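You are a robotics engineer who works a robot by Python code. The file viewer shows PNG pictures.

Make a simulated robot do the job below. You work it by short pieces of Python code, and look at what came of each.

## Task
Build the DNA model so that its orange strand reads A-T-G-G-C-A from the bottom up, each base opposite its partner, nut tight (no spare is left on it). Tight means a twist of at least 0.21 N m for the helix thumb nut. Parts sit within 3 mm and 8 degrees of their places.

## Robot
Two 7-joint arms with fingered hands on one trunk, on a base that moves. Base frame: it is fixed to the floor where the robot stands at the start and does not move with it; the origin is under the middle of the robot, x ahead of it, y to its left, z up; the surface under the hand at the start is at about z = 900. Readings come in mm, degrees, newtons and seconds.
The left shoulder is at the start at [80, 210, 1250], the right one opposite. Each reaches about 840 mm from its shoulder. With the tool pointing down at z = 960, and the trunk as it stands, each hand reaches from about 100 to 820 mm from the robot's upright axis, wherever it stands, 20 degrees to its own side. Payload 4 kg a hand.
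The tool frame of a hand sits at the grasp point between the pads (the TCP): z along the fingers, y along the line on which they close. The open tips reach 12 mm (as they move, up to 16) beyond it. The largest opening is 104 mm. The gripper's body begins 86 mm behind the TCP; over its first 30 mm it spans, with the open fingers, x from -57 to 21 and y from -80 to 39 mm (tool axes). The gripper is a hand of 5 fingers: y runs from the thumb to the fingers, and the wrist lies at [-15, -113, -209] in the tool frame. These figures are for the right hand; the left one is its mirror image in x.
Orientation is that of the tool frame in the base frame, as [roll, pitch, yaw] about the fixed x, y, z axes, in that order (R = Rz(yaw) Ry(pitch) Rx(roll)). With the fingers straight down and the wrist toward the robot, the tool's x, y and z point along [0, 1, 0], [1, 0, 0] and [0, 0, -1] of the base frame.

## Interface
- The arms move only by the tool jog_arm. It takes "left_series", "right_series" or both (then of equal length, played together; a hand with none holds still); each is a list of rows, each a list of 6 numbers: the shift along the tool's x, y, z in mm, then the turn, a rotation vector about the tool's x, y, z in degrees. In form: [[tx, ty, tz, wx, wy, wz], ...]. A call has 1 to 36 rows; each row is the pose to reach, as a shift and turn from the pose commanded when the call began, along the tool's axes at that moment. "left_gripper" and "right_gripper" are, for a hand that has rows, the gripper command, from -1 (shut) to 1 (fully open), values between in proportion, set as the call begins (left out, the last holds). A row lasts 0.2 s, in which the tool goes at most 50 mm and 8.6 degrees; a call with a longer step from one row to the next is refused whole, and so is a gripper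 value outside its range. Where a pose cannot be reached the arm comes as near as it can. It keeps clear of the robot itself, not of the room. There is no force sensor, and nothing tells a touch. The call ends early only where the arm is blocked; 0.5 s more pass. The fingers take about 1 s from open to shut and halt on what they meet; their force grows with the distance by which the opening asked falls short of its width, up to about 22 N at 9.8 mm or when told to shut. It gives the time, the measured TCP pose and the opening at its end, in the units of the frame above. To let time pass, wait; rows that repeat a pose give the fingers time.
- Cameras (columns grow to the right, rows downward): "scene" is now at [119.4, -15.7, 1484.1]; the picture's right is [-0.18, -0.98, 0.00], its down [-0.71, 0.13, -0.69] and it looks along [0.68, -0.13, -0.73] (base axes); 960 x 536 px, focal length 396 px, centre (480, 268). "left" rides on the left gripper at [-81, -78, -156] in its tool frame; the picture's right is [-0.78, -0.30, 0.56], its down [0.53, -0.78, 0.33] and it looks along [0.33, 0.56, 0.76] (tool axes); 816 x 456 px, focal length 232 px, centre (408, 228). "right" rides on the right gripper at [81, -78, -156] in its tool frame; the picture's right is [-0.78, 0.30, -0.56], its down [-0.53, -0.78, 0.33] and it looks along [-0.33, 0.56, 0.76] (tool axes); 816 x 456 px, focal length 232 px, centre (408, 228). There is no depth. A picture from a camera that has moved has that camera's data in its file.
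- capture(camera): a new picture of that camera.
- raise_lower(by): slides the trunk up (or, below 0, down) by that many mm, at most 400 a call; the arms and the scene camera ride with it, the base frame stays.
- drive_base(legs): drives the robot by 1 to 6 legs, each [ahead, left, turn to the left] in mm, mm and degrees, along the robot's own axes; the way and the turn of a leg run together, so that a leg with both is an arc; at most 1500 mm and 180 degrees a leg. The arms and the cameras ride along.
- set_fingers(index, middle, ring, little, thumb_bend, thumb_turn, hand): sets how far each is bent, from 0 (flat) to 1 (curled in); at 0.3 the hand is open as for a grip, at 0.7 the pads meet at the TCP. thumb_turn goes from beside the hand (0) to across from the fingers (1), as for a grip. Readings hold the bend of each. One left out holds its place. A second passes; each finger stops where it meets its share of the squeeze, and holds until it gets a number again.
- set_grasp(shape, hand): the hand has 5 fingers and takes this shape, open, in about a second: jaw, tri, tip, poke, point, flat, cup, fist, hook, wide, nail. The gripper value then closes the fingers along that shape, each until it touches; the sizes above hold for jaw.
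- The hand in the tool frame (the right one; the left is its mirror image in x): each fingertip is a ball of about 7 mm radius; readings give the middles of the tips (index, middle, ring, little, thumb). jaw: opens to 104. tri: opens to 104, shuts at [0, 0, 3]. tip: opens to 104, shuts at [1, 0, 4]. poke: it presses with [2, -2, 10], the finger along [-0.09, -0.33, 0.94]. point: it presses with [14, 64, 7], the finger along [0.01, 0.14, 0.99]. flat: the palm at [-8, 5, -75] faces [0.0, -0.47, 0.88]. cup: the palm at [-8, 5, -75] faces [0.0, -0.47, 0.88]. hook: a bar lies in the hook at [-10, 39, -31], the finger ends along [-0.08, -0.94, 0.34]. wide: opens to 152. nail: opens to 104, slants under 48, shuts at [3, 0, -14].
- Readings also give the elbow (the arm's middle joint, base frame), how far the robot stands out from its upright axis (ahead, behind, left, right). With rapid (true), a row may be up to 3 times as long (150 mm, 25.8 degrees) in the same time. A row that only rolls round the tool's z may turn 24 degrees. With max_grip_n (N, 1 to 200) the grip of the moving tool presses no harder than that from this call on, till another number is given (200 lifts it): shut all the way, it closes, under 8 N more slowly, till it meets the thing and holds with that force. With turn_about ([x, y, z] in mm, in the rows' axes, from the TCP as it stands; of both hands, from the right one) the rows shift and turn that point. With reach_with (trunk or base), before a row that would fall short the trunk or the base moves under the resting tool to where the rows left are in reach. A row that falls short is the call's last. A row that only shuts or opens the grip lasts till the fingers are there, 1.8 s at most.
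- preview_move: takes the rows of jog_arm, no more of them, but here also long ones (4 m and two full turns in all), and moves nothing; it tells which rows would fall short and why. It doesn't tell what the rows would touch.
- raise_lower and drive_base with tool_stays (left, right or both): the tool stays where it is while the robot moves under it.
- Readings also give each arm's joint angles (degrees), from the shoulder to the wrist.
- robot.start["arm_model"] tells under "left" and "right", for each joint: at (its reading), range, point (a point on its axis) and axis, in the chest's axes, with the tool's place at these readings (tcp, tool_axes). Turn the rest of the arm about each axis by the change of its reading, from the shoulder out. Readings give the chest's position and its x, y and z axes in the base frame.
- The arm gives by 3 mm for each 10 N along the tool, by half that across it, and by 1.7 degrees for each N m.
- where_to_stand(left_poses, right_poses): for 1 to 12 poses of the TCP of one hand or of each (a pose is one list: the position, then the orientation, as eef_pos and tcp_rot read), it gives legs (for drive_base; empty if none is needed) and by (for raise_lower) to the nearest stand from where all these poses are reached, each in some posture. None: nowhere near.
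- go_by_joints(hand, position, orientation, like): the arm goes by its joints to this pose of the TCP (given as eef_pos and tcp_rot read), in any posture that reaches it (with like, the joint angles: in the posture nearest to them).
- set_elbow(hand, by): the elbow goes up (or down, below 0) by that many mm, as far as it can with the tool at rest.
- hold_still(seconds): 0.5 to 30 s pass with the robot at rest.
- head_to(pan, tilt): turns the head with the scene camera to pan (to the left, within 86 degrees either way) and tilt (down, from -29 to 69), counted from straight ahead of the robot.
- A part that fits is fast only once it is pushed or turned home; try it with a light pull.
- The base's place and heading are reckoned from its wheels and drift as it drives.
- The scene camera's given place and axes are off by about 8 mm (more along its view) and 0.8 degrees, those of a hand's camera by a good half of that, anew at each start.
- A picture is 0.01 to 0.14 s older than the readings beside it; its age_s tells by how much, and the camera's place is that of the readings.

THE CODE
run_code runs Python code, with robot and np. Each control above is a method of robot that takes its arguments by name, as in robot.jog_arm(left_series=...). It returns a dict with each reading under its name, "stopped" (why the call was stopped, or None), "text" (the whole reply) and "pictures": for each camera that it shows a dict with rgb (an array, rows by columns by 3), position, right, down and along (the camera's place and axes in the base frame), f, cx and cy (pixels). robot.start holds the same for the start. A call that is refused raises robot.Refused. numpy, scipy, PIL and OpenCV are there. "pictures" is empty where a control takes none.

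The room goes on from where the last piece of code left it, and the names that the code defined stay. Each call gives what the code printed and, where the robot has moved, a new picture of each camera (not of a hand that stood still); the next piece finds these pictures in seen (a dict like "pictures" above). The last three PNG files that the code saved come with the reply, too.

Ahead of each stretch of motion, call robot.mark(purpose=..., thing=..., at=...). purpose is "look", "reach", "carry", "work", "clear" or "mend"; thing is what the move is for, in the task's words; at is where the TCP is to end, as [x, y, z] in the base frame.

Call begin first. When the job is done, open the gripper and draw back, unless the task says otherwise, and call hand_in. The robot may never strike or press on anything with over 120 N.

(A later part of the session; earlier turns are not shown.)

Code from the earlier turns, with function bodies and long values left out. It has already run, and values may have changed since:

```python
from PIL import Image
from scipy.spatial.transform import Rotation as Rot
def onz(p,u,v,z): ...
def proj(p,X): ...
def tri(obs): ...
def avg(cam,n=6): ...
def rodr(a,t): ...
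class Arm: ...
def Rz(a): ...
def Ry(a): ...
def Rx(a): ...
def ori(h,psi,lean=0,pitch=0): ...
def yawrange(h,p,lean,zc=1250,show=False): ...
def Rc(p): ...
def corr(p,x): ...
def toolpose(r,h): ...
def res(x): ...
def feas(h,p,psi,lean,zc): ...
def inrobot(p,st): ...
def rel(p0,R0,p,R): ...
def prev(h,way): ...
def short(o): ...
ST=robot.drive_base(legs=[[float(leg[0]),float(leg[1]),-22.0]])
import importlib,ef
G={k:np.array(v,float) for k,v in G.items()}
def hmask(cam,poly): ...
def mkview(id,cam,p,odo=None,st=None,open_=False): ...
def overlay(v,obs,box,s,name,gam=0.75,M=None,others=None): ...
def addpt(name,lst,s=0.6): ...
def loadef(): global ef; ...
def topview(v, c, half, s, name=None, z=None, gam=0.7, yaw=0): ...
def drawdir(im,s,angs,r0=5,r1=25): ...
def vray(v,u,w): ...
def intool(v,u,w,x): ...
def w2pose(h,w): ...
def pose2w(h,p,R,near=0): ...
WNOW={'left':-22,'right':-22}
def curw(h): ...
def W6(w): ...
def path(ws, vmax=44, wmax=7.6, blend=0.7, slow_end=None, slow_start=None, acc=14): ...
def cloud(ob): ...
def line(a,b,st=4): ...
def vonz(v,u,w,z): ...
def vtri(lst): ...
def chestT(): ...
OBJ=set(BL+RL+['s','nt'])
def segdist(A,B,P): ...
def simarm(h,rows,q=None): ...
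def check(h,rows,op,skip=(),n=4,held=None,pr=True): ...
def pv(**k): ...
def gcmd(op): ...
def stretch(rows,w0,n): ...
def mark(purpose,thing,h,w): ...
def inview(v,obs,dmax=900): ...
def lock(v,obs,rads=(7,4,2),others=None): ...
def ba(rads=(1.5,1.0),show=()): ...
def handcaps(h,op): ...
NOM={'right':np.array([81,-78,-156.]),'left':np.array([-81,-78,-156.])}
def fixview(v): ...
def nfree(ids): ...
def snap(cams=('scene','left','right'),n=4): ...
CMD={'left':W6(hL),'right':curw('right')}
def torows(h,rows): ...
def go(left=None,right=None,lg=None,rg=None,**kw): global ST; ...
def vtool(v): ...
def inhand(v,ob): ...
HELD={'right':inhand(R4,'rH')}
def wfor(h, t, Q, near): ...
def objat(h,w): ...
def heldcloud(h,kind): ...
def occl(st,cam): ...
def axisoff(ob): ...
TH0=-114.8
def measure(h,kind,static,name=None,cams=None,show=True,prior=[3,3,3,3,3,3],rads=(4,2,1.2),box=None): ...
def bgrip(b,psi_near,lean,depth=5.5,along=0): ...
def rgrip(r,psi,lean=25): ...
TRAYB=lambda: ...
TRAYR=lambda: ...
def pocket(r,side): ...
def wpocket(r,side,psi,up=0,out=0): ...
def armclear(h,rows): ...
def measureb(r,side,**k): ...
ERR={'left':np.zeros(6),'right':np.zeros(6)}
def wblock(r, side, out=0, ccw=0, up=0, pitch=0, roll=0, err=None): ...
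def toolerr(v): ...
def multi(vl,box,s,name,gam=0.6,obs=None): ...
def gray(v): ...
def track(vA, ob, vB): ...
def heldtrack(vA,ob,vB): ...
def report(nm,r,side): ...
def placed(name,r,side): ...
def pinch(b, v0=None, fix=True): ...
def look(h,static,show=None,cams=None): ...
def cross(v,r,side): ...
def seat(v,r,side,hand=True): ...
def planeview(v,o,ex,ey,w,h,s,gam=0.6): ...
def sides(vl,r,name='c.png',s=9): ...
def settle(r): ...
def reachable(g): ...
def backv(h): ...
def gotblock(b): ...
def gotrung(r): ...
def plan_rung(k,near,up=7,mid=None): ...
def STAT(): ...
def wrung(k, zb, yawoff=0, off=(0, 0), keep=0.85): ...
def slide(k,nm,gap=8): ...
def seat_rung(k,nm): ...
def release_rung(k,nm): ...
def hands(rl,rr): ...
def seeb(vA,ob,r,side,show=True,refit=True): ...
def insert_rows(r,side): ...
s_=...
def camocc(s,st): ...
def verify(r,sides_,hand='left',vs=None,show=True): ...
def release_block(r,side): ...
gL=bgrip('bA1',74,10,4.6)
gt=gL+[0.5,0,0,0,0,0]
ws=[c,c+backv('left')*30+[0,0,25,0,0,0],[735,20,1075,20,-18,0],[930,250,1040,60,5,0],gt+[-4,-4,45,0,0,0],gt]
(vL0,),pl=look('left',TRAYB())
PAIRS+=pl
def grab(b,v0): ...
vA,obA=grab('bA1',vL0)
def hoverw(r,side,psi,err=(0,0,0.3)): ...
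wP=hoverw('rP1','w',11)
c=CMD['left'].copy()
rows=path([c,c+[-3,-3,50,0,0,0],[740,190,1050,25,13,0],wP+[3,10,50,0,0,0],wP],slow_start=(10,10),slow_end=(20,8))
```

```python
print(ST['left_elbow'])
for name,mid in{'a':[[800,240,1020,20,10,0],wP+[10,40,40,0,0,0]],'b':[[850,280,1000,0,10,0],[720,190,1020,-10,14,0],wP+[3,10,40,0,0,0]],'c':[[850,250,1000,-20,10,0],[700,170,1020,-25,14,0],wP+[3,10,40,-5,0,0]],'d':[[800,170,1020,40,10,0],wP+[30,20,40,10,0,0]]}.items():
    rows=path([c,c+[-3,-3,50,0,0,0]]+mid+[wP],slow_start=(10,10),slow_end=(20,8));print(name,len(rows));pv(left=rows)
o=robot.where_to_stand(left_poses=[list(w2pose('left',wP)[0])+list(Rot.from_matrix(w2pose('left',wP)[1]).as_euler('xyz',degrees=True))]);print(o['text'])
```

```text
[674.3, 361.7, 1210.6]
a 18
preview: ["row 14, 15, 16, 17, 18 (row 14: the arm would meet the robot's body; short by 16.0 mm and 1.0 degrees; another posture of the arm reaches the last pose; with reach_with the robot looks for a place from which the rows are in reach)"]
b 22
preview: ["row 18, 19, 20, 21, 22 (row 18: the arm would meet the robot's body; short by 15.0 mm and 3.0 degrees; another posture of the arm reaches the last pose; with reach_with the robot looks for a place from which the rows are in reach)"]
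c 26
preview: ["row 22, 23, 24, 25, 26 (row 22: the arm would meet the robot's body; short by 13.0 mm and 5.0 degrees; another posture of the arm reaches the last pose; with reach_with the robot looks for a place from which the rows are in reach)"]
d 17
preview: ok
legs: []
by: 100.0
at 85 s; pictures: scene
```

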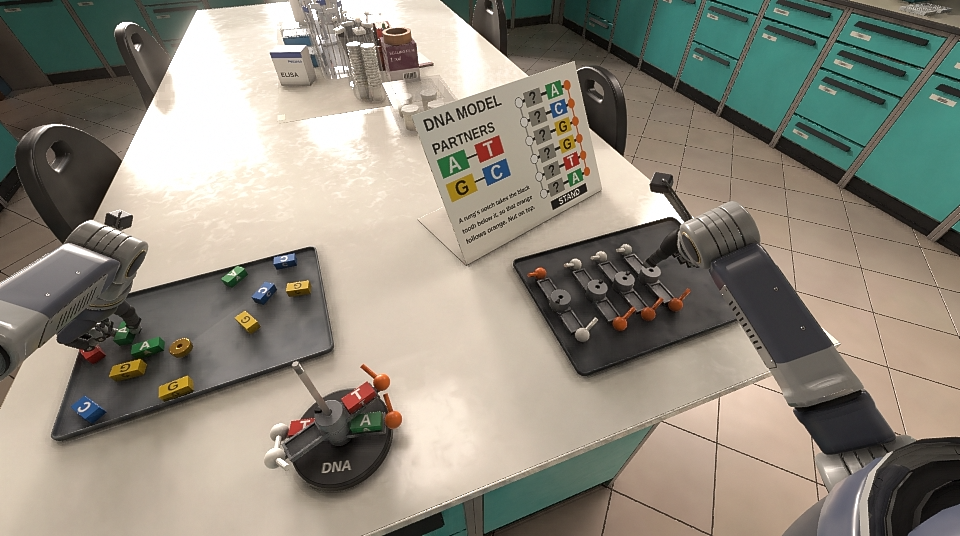

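```python
def pvq(h,ws):
    rows=path([CMD[h]]+ws);idx=np.unique(np.linspace(0,len(rows)-1,min(36,len(rows))).round().astype(int))
    o=robot.preview_move(**{h+'_series':torows(h,rows[idx])});t=[str(o[x]) for x in o if 'fall short' in x]
    if not t:return 'ok'
    t=t[0];i=t.index(':');return t[i+2:i+24].replace('the arm would meet the','body')+'|'+t[t.index('short by')+9:t.index('short by')+13]
c=CMD['left']
for k,sd,ps,ln in[(1,'w',11,10),(2,'o',47,-24),(2,'o',-133,10),(2,'w',47,10),(2,'w',-133,-24),(3,'o',-97,10),(3,'o',83,-24),(3,'w',83,10),(3,'w',-97,-24),(4,'o',-61,10),(4,'w',-61,-20),(5,'o',-25,5),(5,'w',-25,-5)]:
    phi=TH0+36*k+(0 if sd=='o' else 180);o=[]
    for dz in(0,60,110):
        w=np.r_[G['s'][:3]+Rz(phi)@[41,0,27*(k+1)-11-dz],ps,ln,0];e=np.sign(ln)*5
        o.append(pvq('left',[[900,200,1000-dz,0,ln,0],np.r_[790,120,max(w[2]+70,1060-dz),ps*.7,ln,0],w+np.r_[Rz(phi)@[15,0,60],0,e,0],w+[0,0,9,0,e,0],w]))
    print(k,sd,ps,ln,o)
for b,ps,ln in[('bA4',32,10),('bG3',-21,-24),('bC2',40,10),('bC3',-15,10),('bC3',-15,-24),('bT1',-69,-10),('bT1',-69,-24),('bG4',-70,-24),('bG4',-70,10)]:
    o=[]
    for dz in(0,60,110):
        g=bgrip(b,ps,ln,4.8)-[0,0,dz,0,0,0];o.append(pvq('left',[[800,150,1050-dz,0,0,0],g+[0,0,45,0,0,0],g]))
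    print(b,ps,ln,o)
```

```text
1 w 11 10 ['body|20.0', 'ok', 'ok']
2 o 47 -24 ['ok', 'ok', 'ok']
2 o -133 10 ['body|11.0', 'joint 6, 7 at its end |6.0 ', 'joint 6, 7 at its end |6.0 ']
2 w 47 10 ['ok', 'joint 1, 6 at its end |29.0', 'ok']
2 w -133 -24 ['body|2.0 ', 'body|1.0 ', 'ok']
3 o -97 10 ['ok', 'ok', 'ok']
3 o 83 -24 ['ok', 'ok', 'ok']
3 w 83 10 ['ok', 'ok', 'ok']
3 w -97 -24 ['body|21.0', 'body|25.0', 'ok']
4 o -61 10 ['ok', 'ok', 'ok']
4 w -61 -20 ['ok', 'ok', 'ok']
5 o -25 5 ['ok', 'ok', 'ok']
5 w -25 -5 ['ok', 'ok', 'ok']
bA4 32 10 ['ok', 'ok', 'ok']
bG3 -21 -24 ['ok', 'ok', 'ok']
bC2 40 10 ['ok', 'ok', 'ok']
bC3 -15 10 ['ok', 'ok', 'joint 4 at its end (1 |8.0 ']
bC3 -15 -24 ['ok', 'ok', 'joint 4 at its end (1 |10.0']
bT1 -69 -10 ['joint 4 at its end (1 |12.0', 'joint 4 at its end (1 |9.0 ', 'joint 4 at its end (1 |21.0']
bT1 -69 -24 ['ok', 'ok', 'ok']
bG4 -70 -24 ['ok', 'ok', 'ok']
bG4 -70 10 ['ok', 'ok', 'ok']
at 85 s; pictures: scene
```

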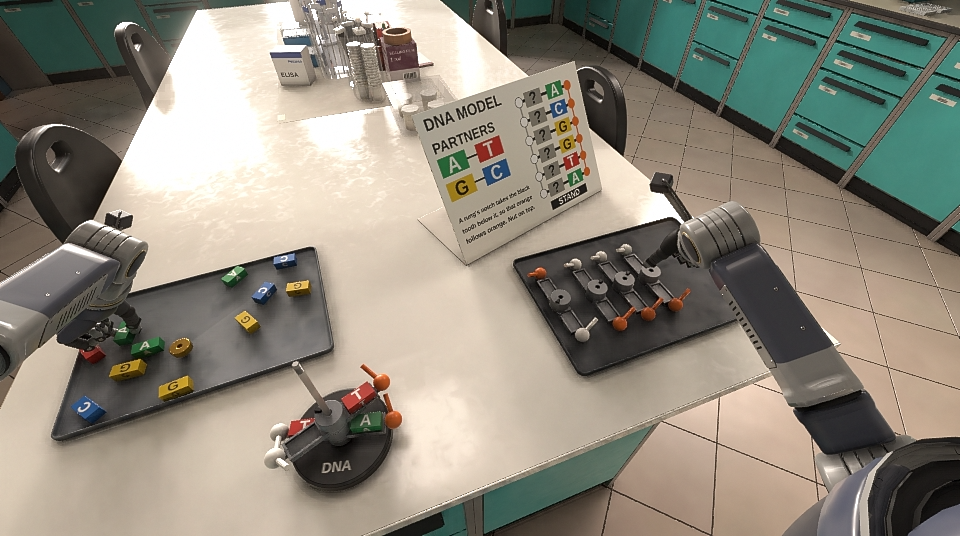

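```python
s,=snap(('scene',));Image.fromarray(s['img'].astype(np.uint8) if s['img'].max()>2 else (s['img']*255).astype(np.uint8)).resize((1920,1072)).save('a.png')
print(ST['text'])
```

```text
['S42']
t: 84.8
left_eef_pos: [1017.2, 335.9, 921.0]
left_tcp_rot: [179.9, 9.9, 163.9]
left_width: 16.0
left_shape: tip
left_bend: [0.65, 0.97, 0.99, 1.0, 0.62, 1.0]
left_fingertips: [[-0.7, 13.0, 3.7], [8.1, -4.3, -53.1], [25.6, -7.3, -60.5], [36.7, -7.3, -67.1], [0.2, -16.6, 1.4]]
left_joint angles: [42.4, 82.6, -106.2, 41.2, 57.4, -72.2, 110.2]
left_elbow: [674.3, 361.7, 1210.6]
right_eef_pos: [616.9, -530.7, 970.1]
right_tcp_rot: [179.7, -25.0, 4.0]
right_width: 45.9
right_shape: tip
right_bend: [0.52, 0.93, 0.95, 0.96, 0.51, 1.0]
right_fingertips: [[0.3, 30.3, 4.3], [-9.7, -4.6, -46.8], [-24.8, -6.9, -55.3], [-36.7, -8.3, -61.2], [0.2, -31.5, 2.4]]
right_joint angles: [67.0, 50.2, -67.0, 91.7, 18.5, -75.8, 80.5]
right_elbow: [231.1, -375.5, 1043.7]
left joints allow a turn about the tool's z of: [70.0, -20.0]
trunk travel left (down, up): [-620.0, 220.0]
robot x, y, heading: [250.3, 73.2, -21.8]
stands out: [632.0, 270.0, 570.0, 493.0]
chest position: [251.0, 75.7, 1245.2]
chest axes: [[0.9272, -0.3746, -0.0028], [0.3746, 0.9272, -0.0001], [0.0026, -0.0009, 1.0]]
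head pan, tilt: [-10.6, 46.4]
at 85 s; pictures: a.png
```

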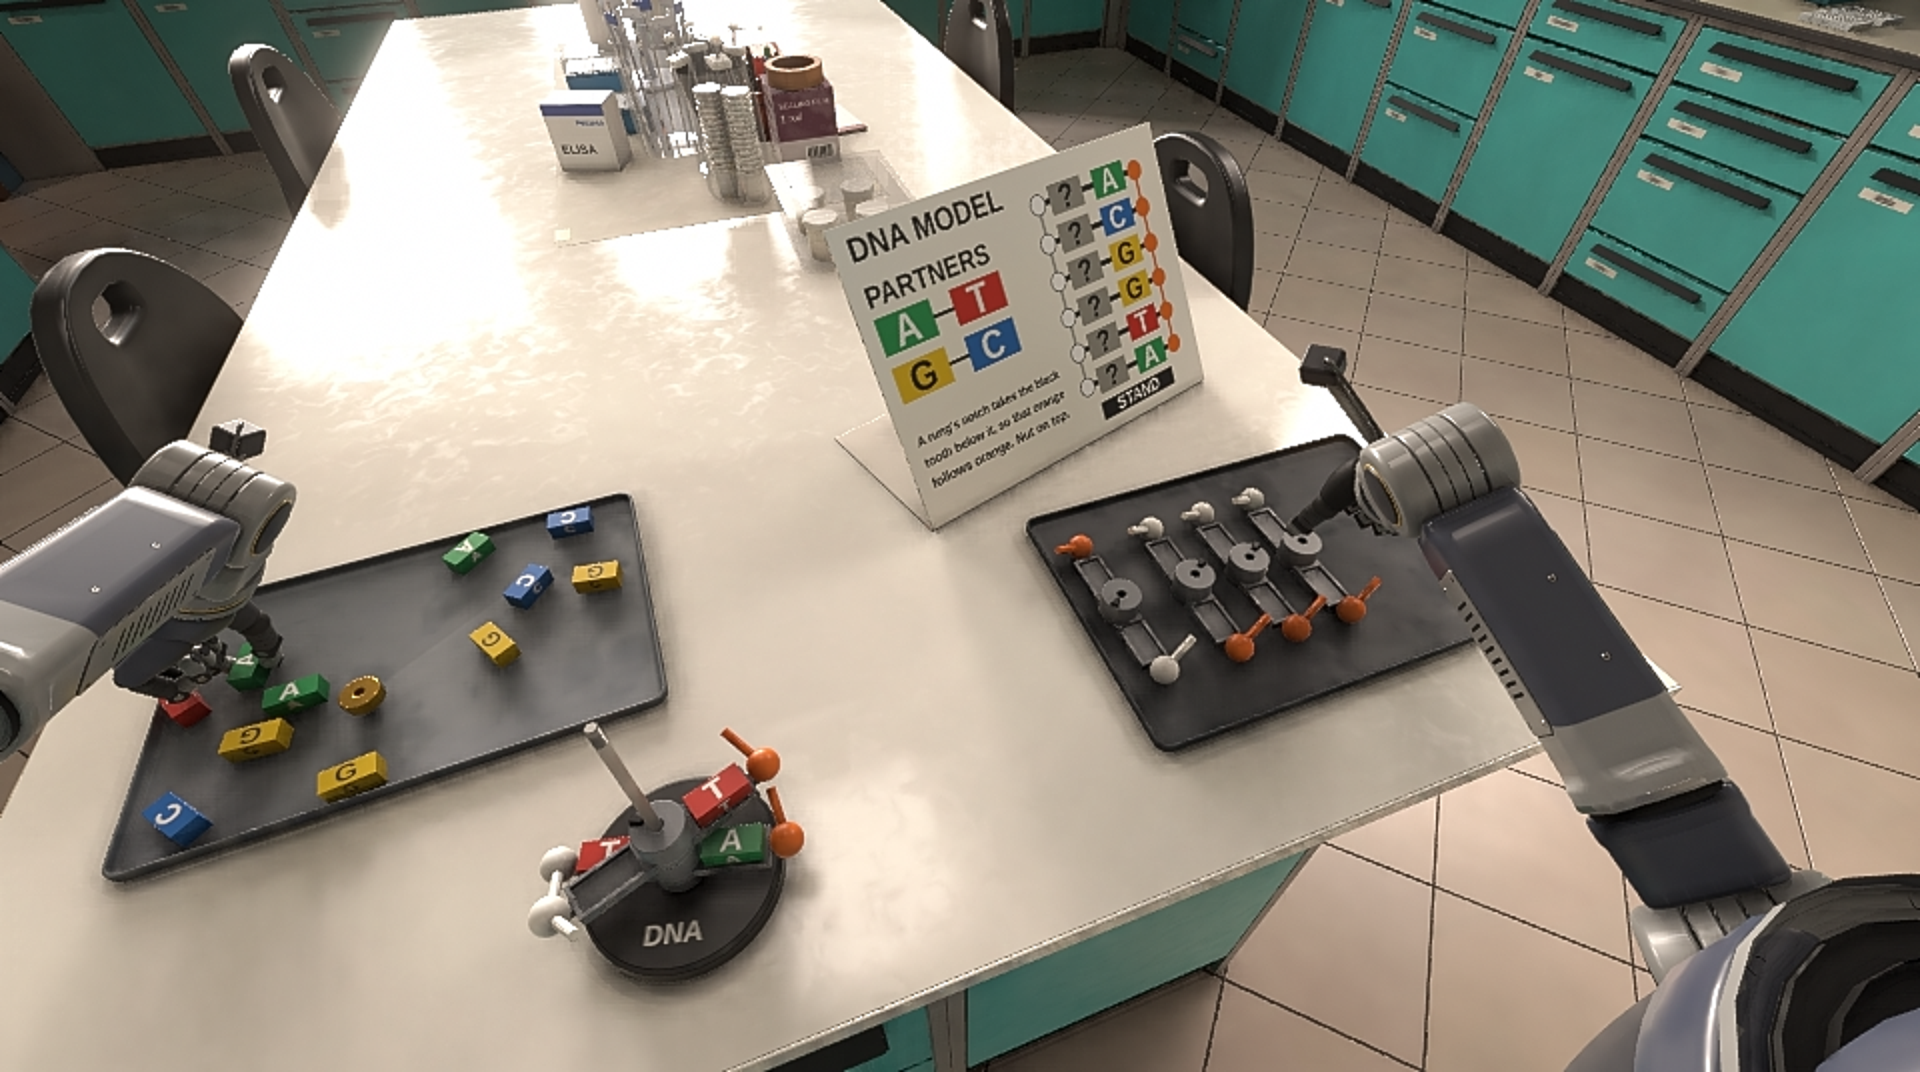

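```python
c=CMD['left'].copy()
rows=path([c,c+[-3,-3,50,0,0,0],[800,170,1020,40,10,0],wP+[30,20,40,10,0,0],wP],slow_start=(10,10),slow_end=(20,8))
print(len(rows),wP)
check('left',rows,20,held=heldcloud('left','b'),n=6);armclear('left',rows)
pv(left=rows)
for dz,dl in((-12,-5),(-12,0),(-20,-5)):
    pv(left=np.vstack([rows,wP+[0,0,dz,0,dl,0]]))
pv(left=np.vstack([rows,wP+[-10,0,-12,-3,-5,0]]));pv(left=np.vstack([rows,wP+[-10,0,-12,3,-5,0]]))
```

```text
17 [639.05 115.63 982.38  11.59  13.93   0.  ]
left 17 rows; near: [('held-rP1', (3.1, '', 15)), ('held-rP0', (10.8, '', 16)), ('bT1', (11.5, 'idx', 0)), ('rP1', (11.5, 'ttip', 16)), ('table', (11.8, 'itip', 0)), ('held-s', (17.2, '', 16))] ; ik err 0.1 0.0 q [  54.   93. -116.  143.   34.  -86.  136.]
hand/forearm to rod: 289/223 289/227 278/231 245/220 206/192 169/157 138/125 110/100 84/82 61/76 48/84 44/101 37/111 34/112 33/111 32/111 32/111 | elbow [ 628.  432. 1294.] [ 645.  416. 1271.]
preview: ok
preview: ok
preview: ok
preview: ok
preview: ok
preview: ok
at 85 s; pictures: scene
```

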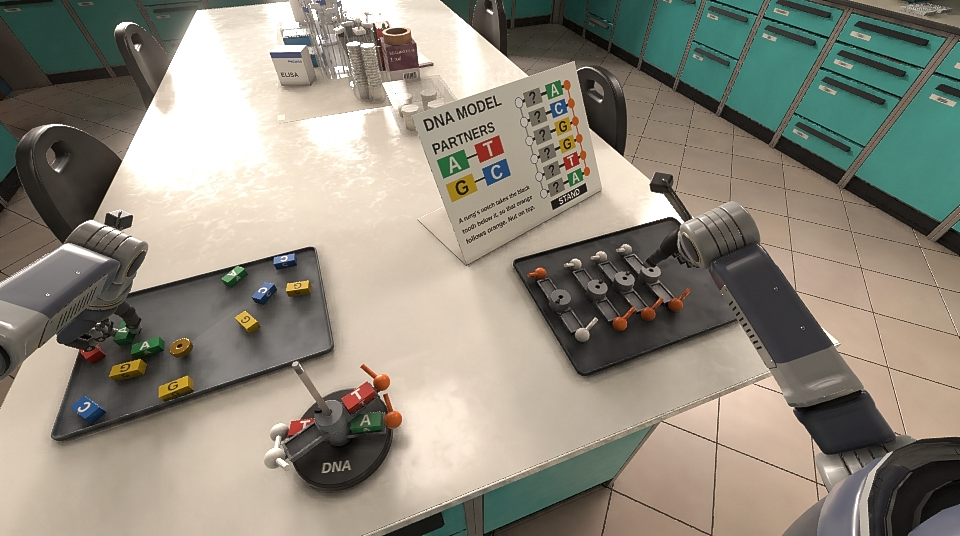

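```python
mark('carry','base A','left',wP)
go(left=rows)
v=seeb(vA,obA,'rP1','w')
s=cross(v,'rP1','w')
```

```text
left t 89.2 at [639.7 115.3 982.7  11.6  13.9   0.2] err [ 0.6 -0.4  0.3 -0.  -0.   0.2] width 15.2 q [  55.   93. -115.  143.   34.  -87.  136.]
['L43']
letter shift px [0.81 0.2 ] turn -1.38 scale -0.008 match 0.982 -> tool [-0.25 -0.17  0.73]
n [-0.9   0.58  0.45 -0.06 -0.17  0.05] tool-cmd [ 0.24  0.22  0.1   0.13  0.1  -0.04] rung [ 1.02 -0.48] -2.07
bH bottom off pocket (out, ccw, up) [0.42 0.55 8.65] yaw 0.14 roll,pitch 0.06 5.1
['S44']
edges 35 median px 0.135
[10, 25] [0.27 0.15 0.58 0.47 0.54 0.73]
bX bottom off pocket (out, ccw, up) [0.26 0.89 8.32] yaw 1.66 roll,pitch -0.58 4.34
at 89 s; pictures: scene, left, a.png, b.png
```

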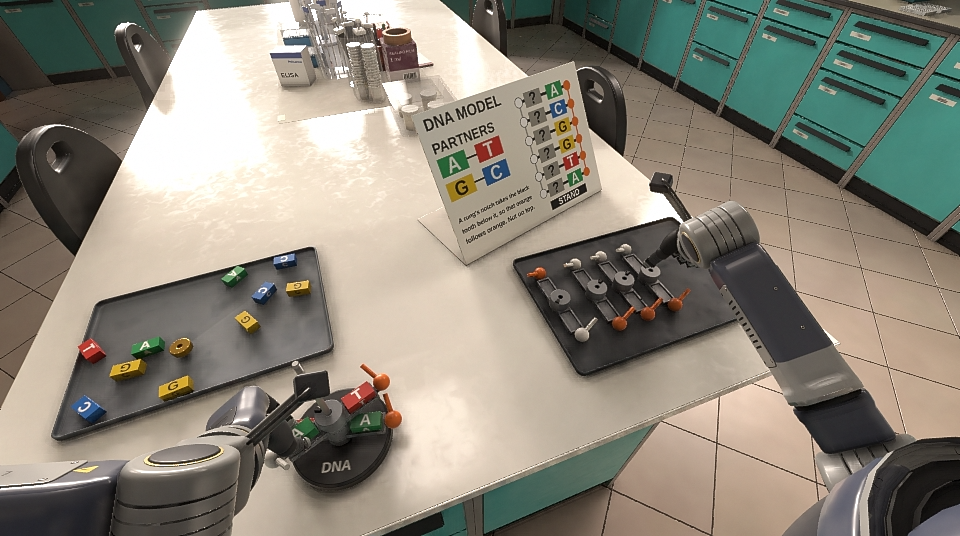

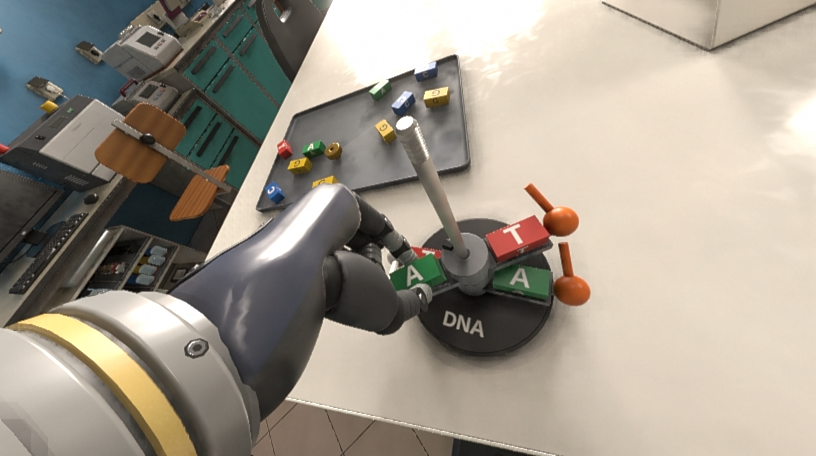

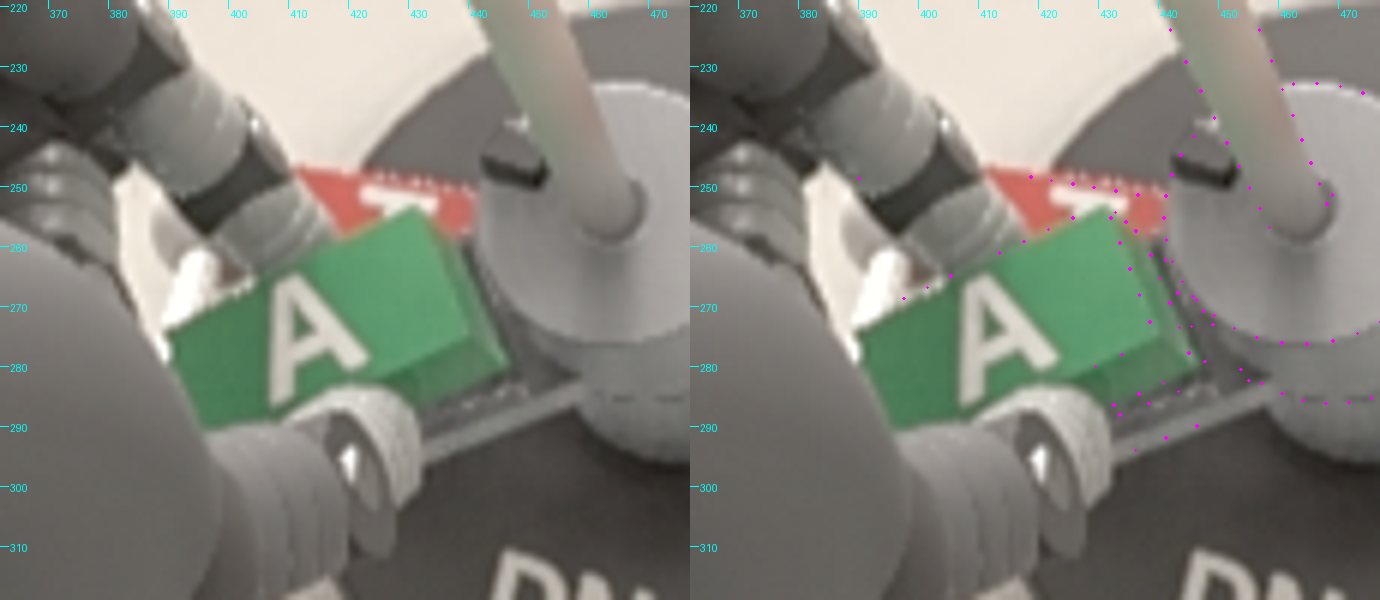

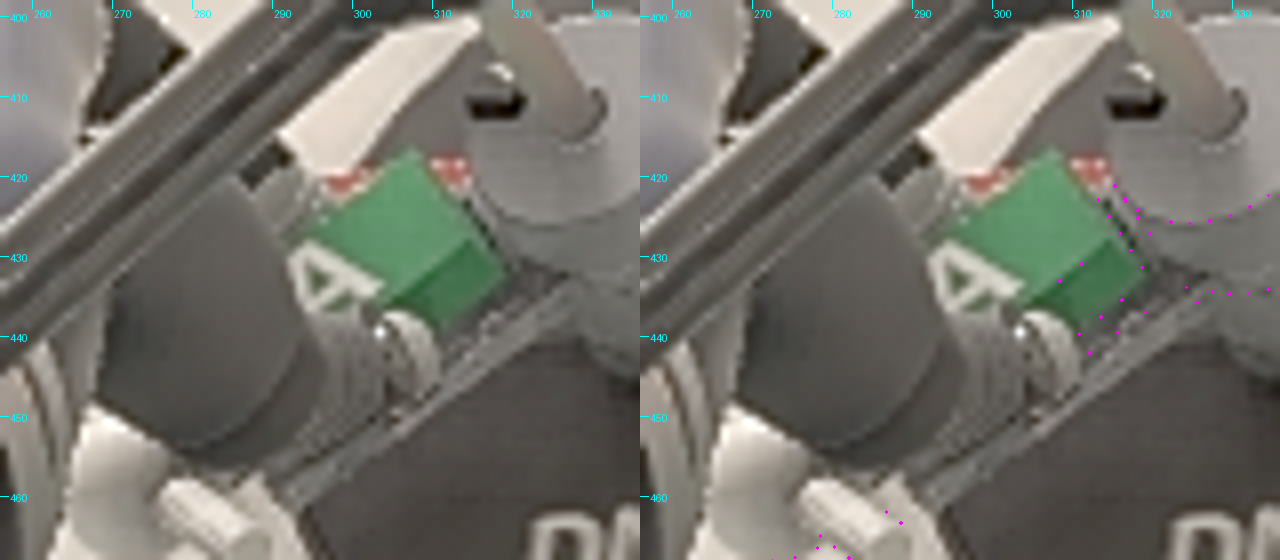

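```python
G['bH']=G['bH']*.3+G['bX']*.7;HELD['left']=inhand(v,'bH')
rows=insert_rows('rP1','w');print(np.round(np.array(rows)-CMD['left'],1))
if pv(left=rows):
    mark('carry','base A','left',rows[-1]);go(left=rows)
    v=seeb(vA,obA,'rP1','w',show=False,refit=False);s=seat(v,'rP1','w')
```

```text
[[ 0.9 -1.3 -0.8 -1.2  0.5 -0.5]
 [ 0.9 -1.3 -2.6 -1.2  0.5 -0.5]
 [ 0.9 -1.3 -4.6 -1.2  0.5 -0.5]
 [ 0.6  0.4 -5.6 -1.2 -0.  -0.5]
 [ 0.7 -0.2 -7.3 -1.2 -2.5 -0.5]
 [ 0.8 -1.  -9.2 -1.2 -4.5 -0.6]]
preview: ok
left t 90.9 at [639.6 114.  973.3  10.2   9.5  -0.7] err [-0.3 -0.6  0.2 -0.1  0.1 -0.1] width 15.2 q [  49.   93. -116.  141.   36.  -90.  135.]
['L45']
letter shift px [0.85 0.22] turn -1.33 scale -0.009 match 0.973 -> tool [-0.26 -0.19  0.76]
n [ 0.14  0.59 -0.04 -0.04 -0.11  0.12] tool-cmd [ 0.18 -0.15  0.59  0.    0.17 -0.22] rung [ 1.02 -0.48] -2.07
bH bottom off pocket (out, ccw, up) [ 0.01 -0.14 -0.1 ] yaw -1.22 roll,pitch 0.61 0.61
['S46']
rung moved [ 0.2  -0.08 -0.27  0.32  0.05  1.51] n [ 0.35  0.63 -0.23 -0.06 -0.04  0.02]
block bottom in rung frame (out,ccw,up) [ 0.01 -0.95 -0.22] tilt [0.92 2.01 0.  ]
at 91 s; pictures: scene, left, a.png, b.png
```

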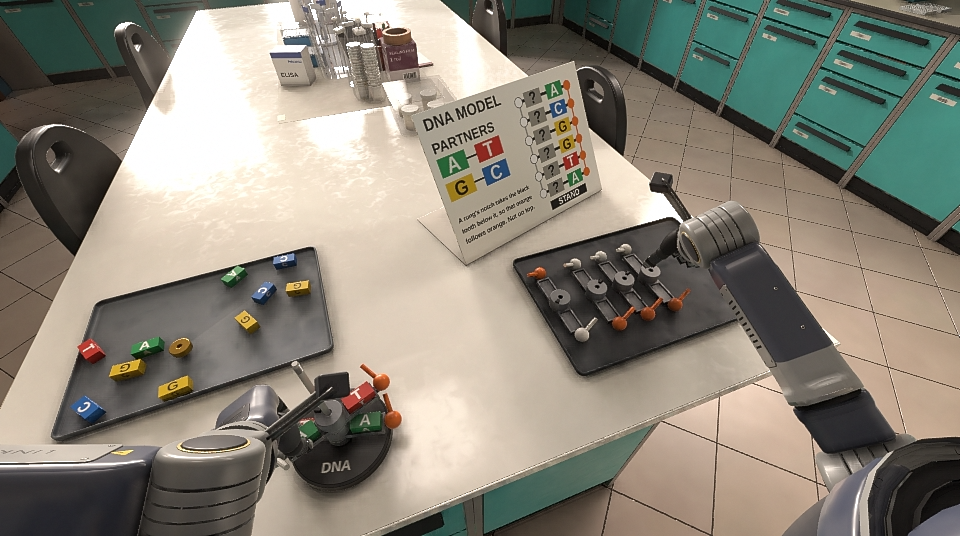

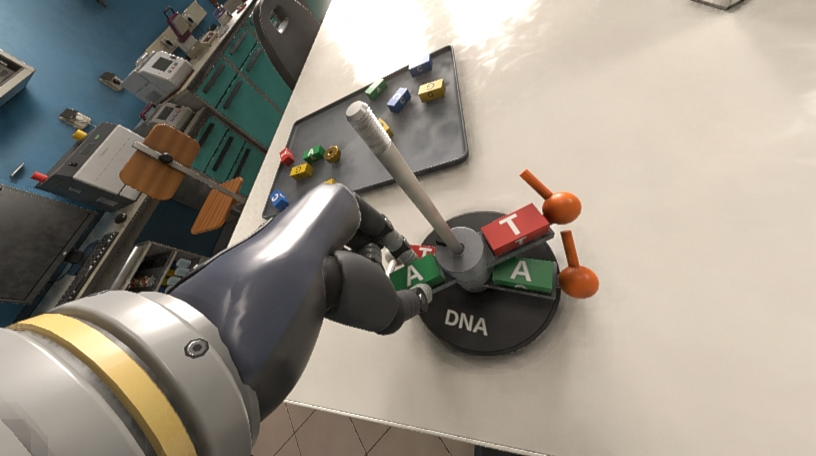

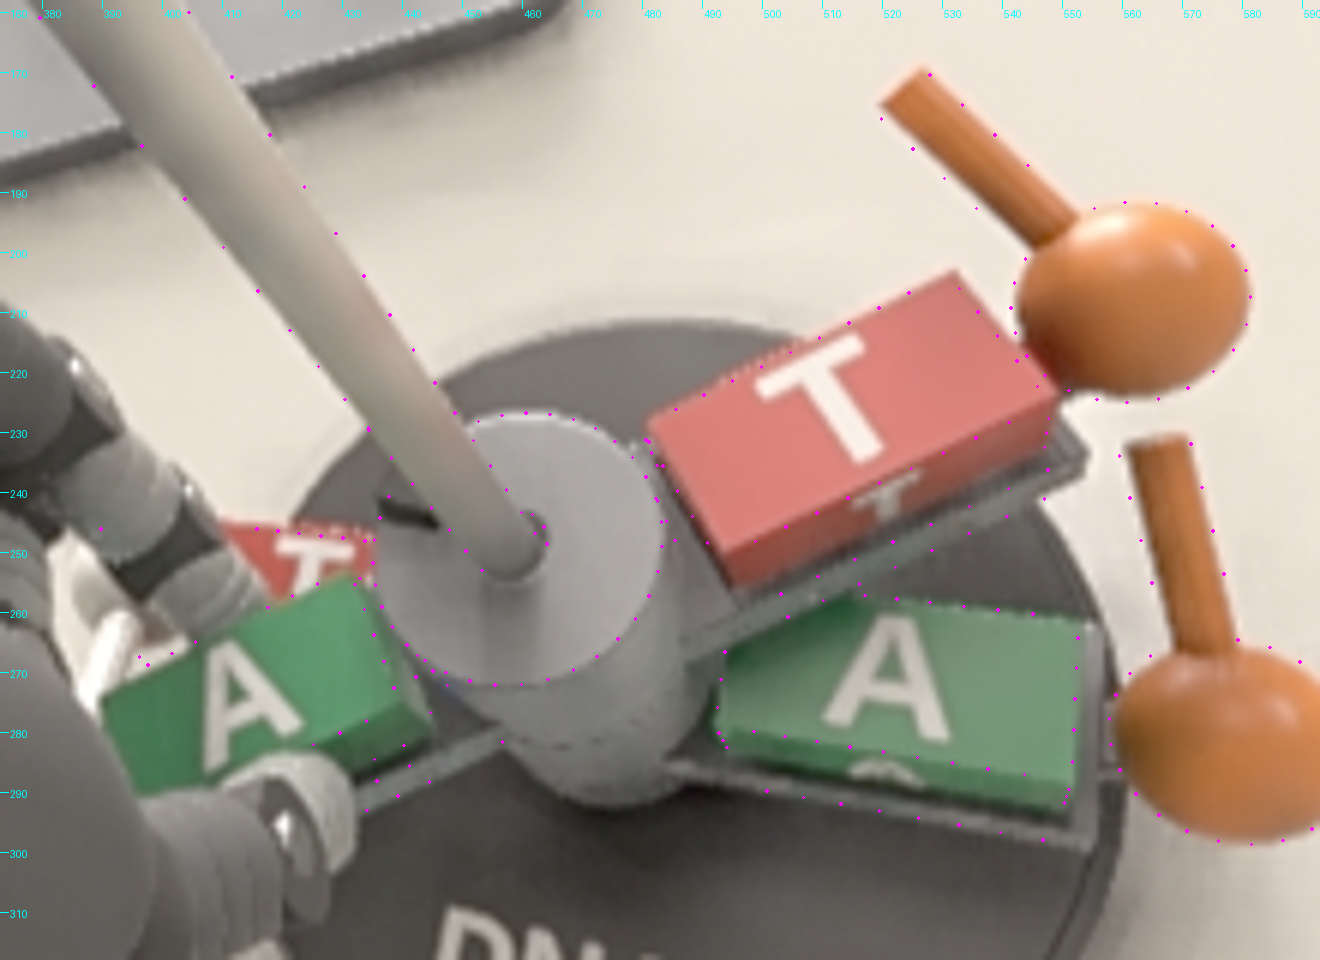

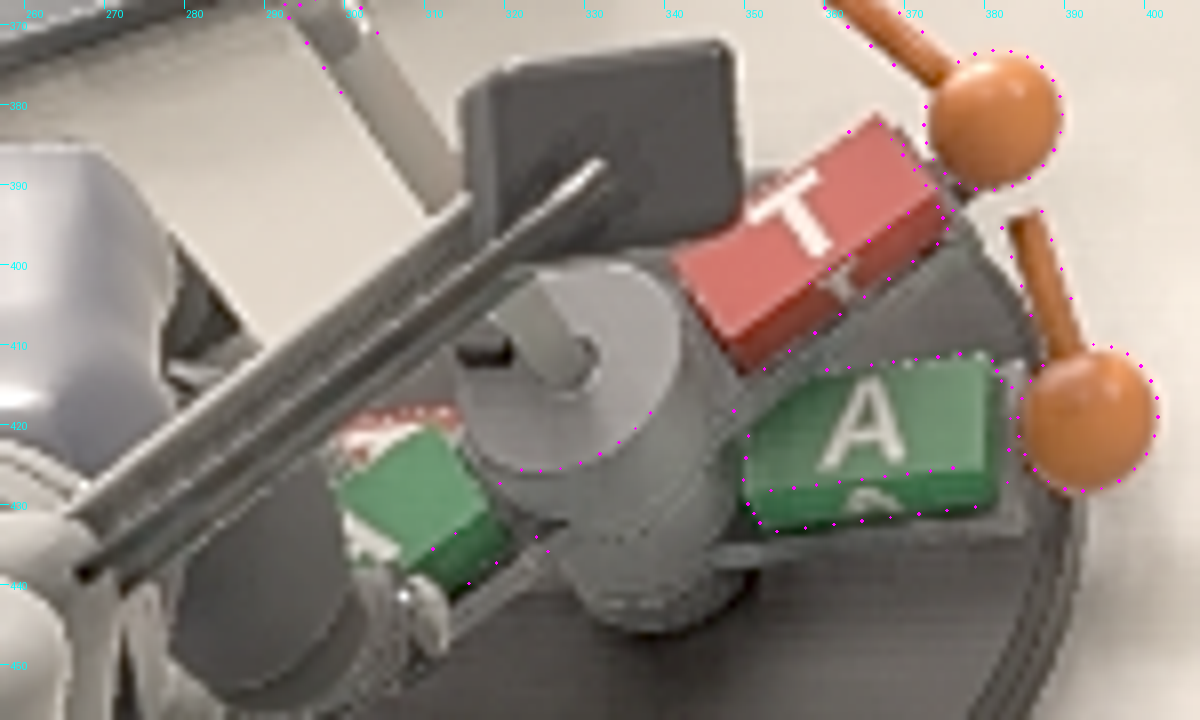

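```python
release_block('rP1','w')
c=CMD['left'].copy()
gL=bgrip('bG3',-21,-24,4.8);print(gL)
rowsL=path([c,c+backv('left')*45,[760,150,1040,0,0,0],gL+[-10,5,55,0,0,0],gL],slow_start=(10,10),slow_end=(15,6))
check('left',rowsL,30,n=6);armclear('left',rowsL);pv(left=rowsL)
gR=rgrip('r3',-86);cr=CMD['right'].copy()
rowsR=path([cr,gR-ERR['right']*[1,1,1,0,0,0]],slow_end=(15,6));check('right',rowsR,46,n=5);print(rowsR[-1]);pv(left=rowsL,right=rowsR)
```

```text
left t 92.4 at [639.5 113.9 973.3  10.1   9.5  -0.7] err [-0.4 -0.7  0.2 -0.2  0.1 -0.1] width 30.2 q [  50.   93. -116.  141.   36.  -90.  135.]
[957.37  54.74 916.6  -20.71 -24.     0.  ]
left 15 rows; near: [('bP1w', (4.3, 'ttip', 0)), ('bG3', (4.6, 'ttip', 14)), ('table', (4.9, 'itip', 14)), ('rP1', (11.1, 'thumb', 0)), ('trayL', (21.2, 'idx', 14)), ('bP0w', (23.6, 'itip', 0))] ; ik err 0.1 0.0 q [  23.   89. -119.   62.   54.  -55.   55.]
hand/forearm to rod: 30/104 32/112 35/116 43/108 59/101 64/93 77/85 93/85 108/95 125/103 135/101 137/96 137/94 138/92 139/91 | elbow [ 661.  366. 1322.] [ 698.  265. 1250.]
preview: ok
right 6 rows; near: [('r2', (2.3, 'thumb', 5)), ('r3', (4.6, 'itip', 5)), ('table', (11.1, 'ttip', 5)), ('r1', (55.1, 'thumb', 5)), ('trayR', (84.5, 'palm', 5))] ; ik err 0.0 0.0 q [ 67.  46. -70.  87.  14. -70.  82.]
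[ 621.98 -527.49  922.63  -86.     25.      0.  ]
preview: ok
at 92 s; pictures: scene, left
```

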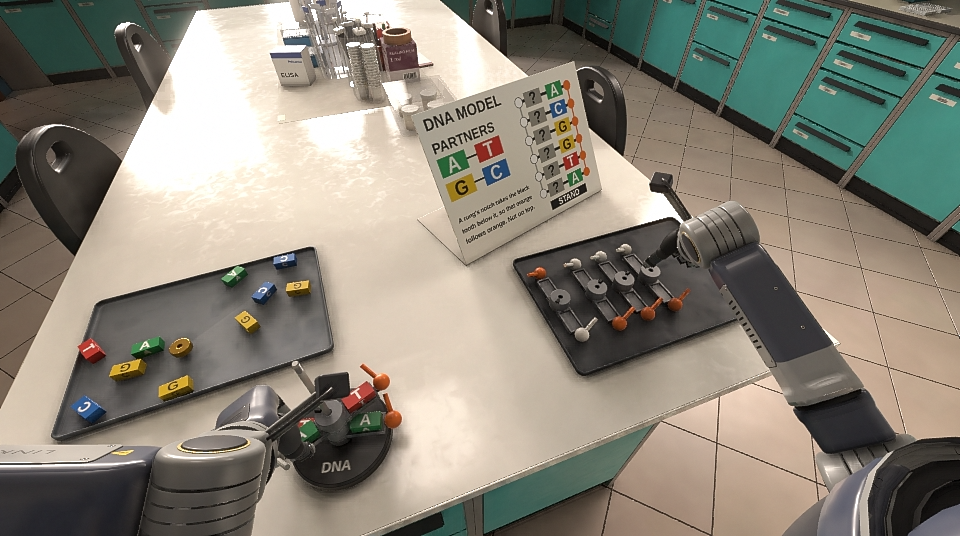

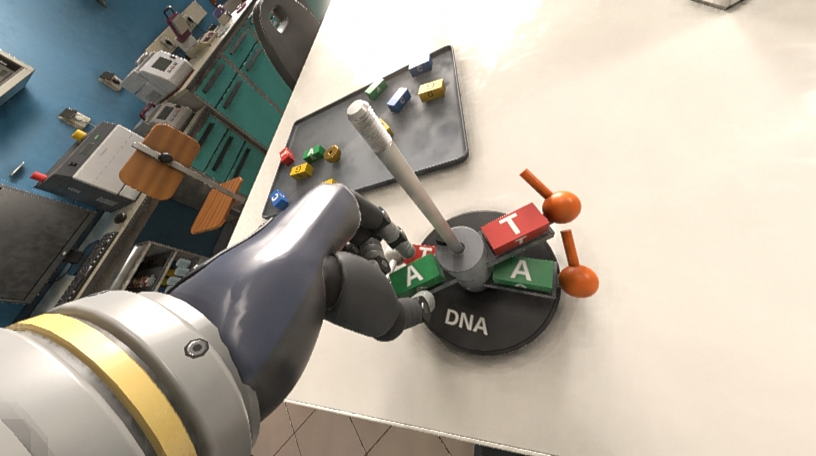

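```python
mark('reach','base G and next rung','left',gL)
n=len(rowsL);rr_=np.vstack([[cr]*(n-len(rowsR)),rowsR])
go(left=rowsL,right=rr_)
(vL0,),pl=look('left',TRAYB());(vR0,),pr=look('right',TRAYR())
print('L off',pose2w('left',*vtool(vL0),WNOW['left'])-gL,'R off',pose2w('right',*vtool(vR0),WNOW['right'])-gR)
vs=verify('rP1','ow',hand=None)
```

```text
left t 96.0 at [956.8  52.4 918.6 -20.9 -24.   -0. ] err [-0.6 -2.4  2.  -0.2  0.  -0. ] width 30.4 q [  25.   86. -111.   63.   48.  -59.   52.]
right t 96.0 at [ 620.6 -528.3  922.   -86.    25.1   -0.1] err [-1.4 -0.8 -0.6 -0.   0.1 -0.1] width 45.9 q [ 68.  45. -70.  88.  14. -70.  81.]
['L47']
L47 [ 0.26  0.13  0.15 -0.03  0.03 -0.02] tool-cmd [-0.11 -2.31  1.16 -0.07  0.1  -0.04]
['R48']
R48 [ 0.77  0.01  0.05  0.01 -0.08  0.07] tool-cmd [ 0.1  -0.04 -1.71 -0.08  0.11 -0.05]
L off [-0.11 -2.31  1.16 -0.07  0.1  -0.04] R off [ 1.84  1.72 -1.5  -0.08  0.11 -0.05]
['S49']
rP1 off axis/height [ 0.57 -0.51  0.16] yaw-nominal -1.96 tilt [-0.32  0.27]
[42] q1o bottom off pocket (out, ccw, up) [ 0.66 -0.58  0.2 ] yaw -0.3 roll,pitch 0.91 -0.31
[42] q1w bottom off pocket (out, ccw, up) [0.3  0.12 0.54] yaw 0.56 roll,pitch 0.44 -0.58
at 96 s; pictures: scene, right, left, b.png
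```

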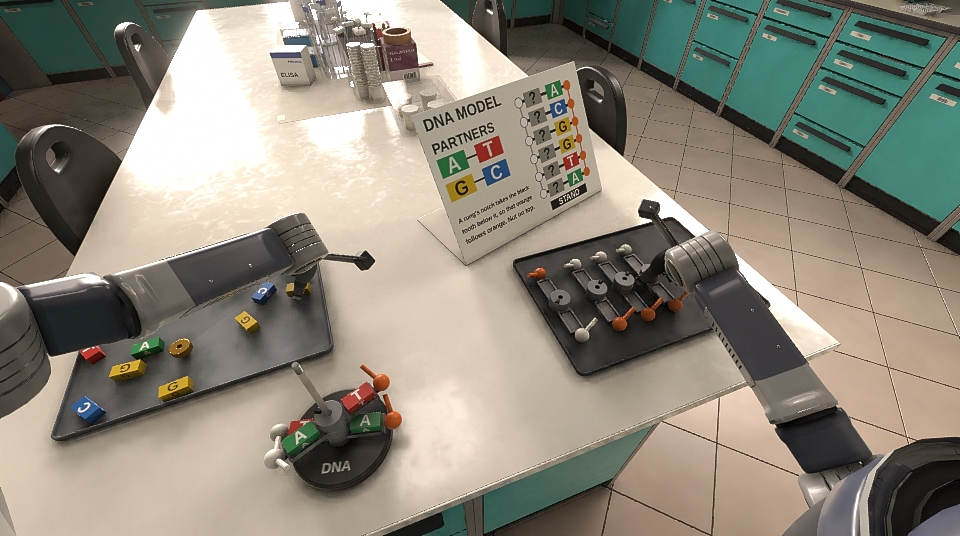

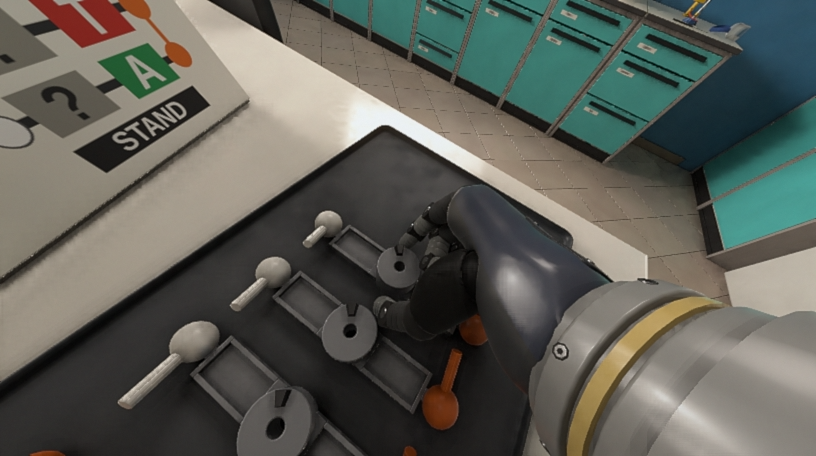

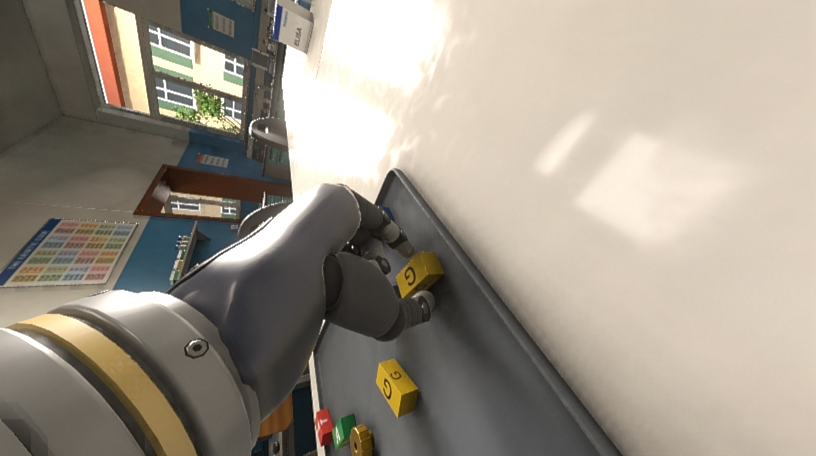

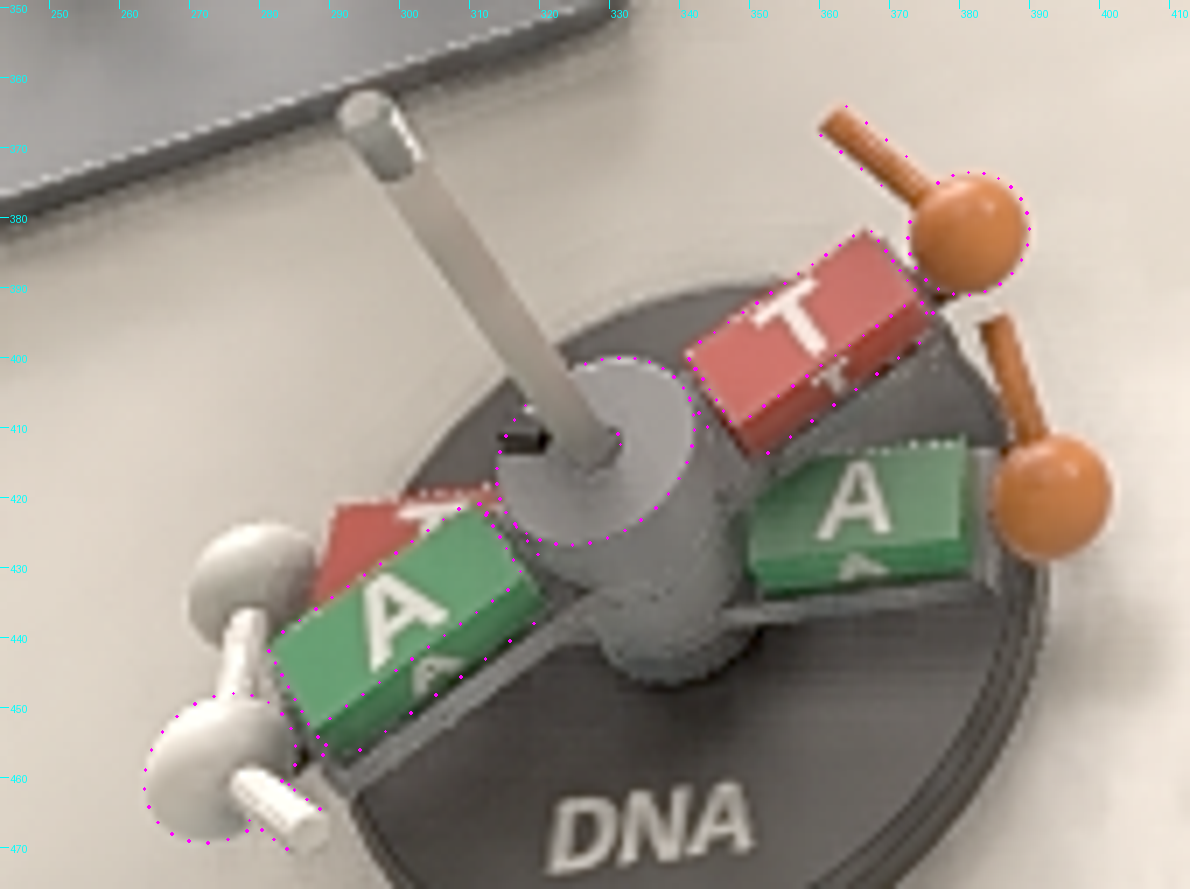

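```python
eL=pose2w('left',*vtool(vL0),WNOW['left'])-gL;eL[3:]=0
eR=pose2w('right',*vtool(vR0),WNOW['right'])-gR;eR[3:]=0
go(left=[CMD['left']-eL*1.1],right=[CMD['right']-eR])
go(left=[CMD['left']],right=[CMD['right']],lg=-1,rg=-1,max_grip_n=10)
vA,obA=gotblock('bG3');vR,obR=gotrung('r3')
rows,wT,ok=plan_rung(2,63);hands([CMD['left']],rows)
```

```text
left t 96.4 at [957.3  54.8 915.6 -20.8 -23.9  -0.2] err [-0.2 -2.4  0.3 -0.1  0.1 -0.2] width 30.4 q [  26.   85. -111.   63.   48.  -59.   52.]
right t 96.4 at [ 619.  -529.5  922.7  -86.3   25.    -0.2] err [-1.1 -0.3 -1.4 -0.3  0.  -0.2] width 45.9 q [ 68.  45. -70.  88.  14. -70.  81.]
left t 97.9 at [957.2  54.9 915.5 -20.8 -24.1   0. ] err [-0.3 -2.4  0.2 -0.1 -0.1  0. ] width 15.0 q [  26.   85. -111.   63.   48.  -59.   52.]
right t 97.9 at [ 619.3 -529.3  922.4  -86.2   25.    -0.1] err [-0.8 -0.1 -1.7 -0.2  0.  -0.1] width 32.8 q [ 68.  45. -70.  88.  14. -70.  81.]
['L50']
L50 [-0.09  0.97  1.27 -0.04  0.07  0.  ] tool-cmd [-0.44 -1.85  1.18 -0.04  0.15 -0.01]
edges 27 median px 0.122
bHL50 [956.11  54.89 921.58  68.38   0.28   0.63] moved [-1.26  0.15  0.18 -0.91] sd [0.3  0.27 0.28 0.66 0.6  0.53]
grip point in block frame [ 0.84 -0.74 -5.07] [-1.7, 12.3, 4.2] [0.4, -15.9, 2.8]
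['R51']
R51 [ 0.57 -0.29 -0.    0.04 -0.07  0.02] tool-cmd [-0.19  0.23 -1.48 -0.09  0.11  0.06]
edges 113 median px 0.091
rHR51 [ 620.78 -529.12  930.76  168.83   -0.22    0.18] moved [ 0.54  0.14 -0.16  0.65]
grip point in rung frame [ 0.82 -0.   -8.11] [0.2, 21.5, 4.0] [-1.0, -24.1, 3.8]
right 27 rows; near: [('held-s', (10.2, '', 25)), ('r2', (10.9, 'ttip', 0)), ('held-r2', (14.4, '', 1)), ('table', (20.2, 'ttip', 0)), ('s', (23.5, 'itip', 25)), ('held-trayR', (44.9, '', 0))] ; ik err 0.1 0.0 q [  0.  80. -60.  74. 101. -84.  -4.]
[ 645.04   74.32 1132.09   62.28   25.3     0.27]
right 6 rows; near: [('rP1', (9.2, 'itip', 5)), ('s', (11.0, 'mid', 5)), ('bP1o', (17.8, 'ttip', 5)), ('bP1w', (18.0, 'itip', 5))] ; ik err 0.1 0.0 q [  4.  67. -71.  75.  96. -72. -13.]
preview: ok
hand to hand [388 390 394 395 388 380 375 372 359 344 323 300 276 250 224 200 180 160 135 115  95  70  48  35  29  23  18]
at 98 s; pictures: scene, right, left, a.png, b.png
```

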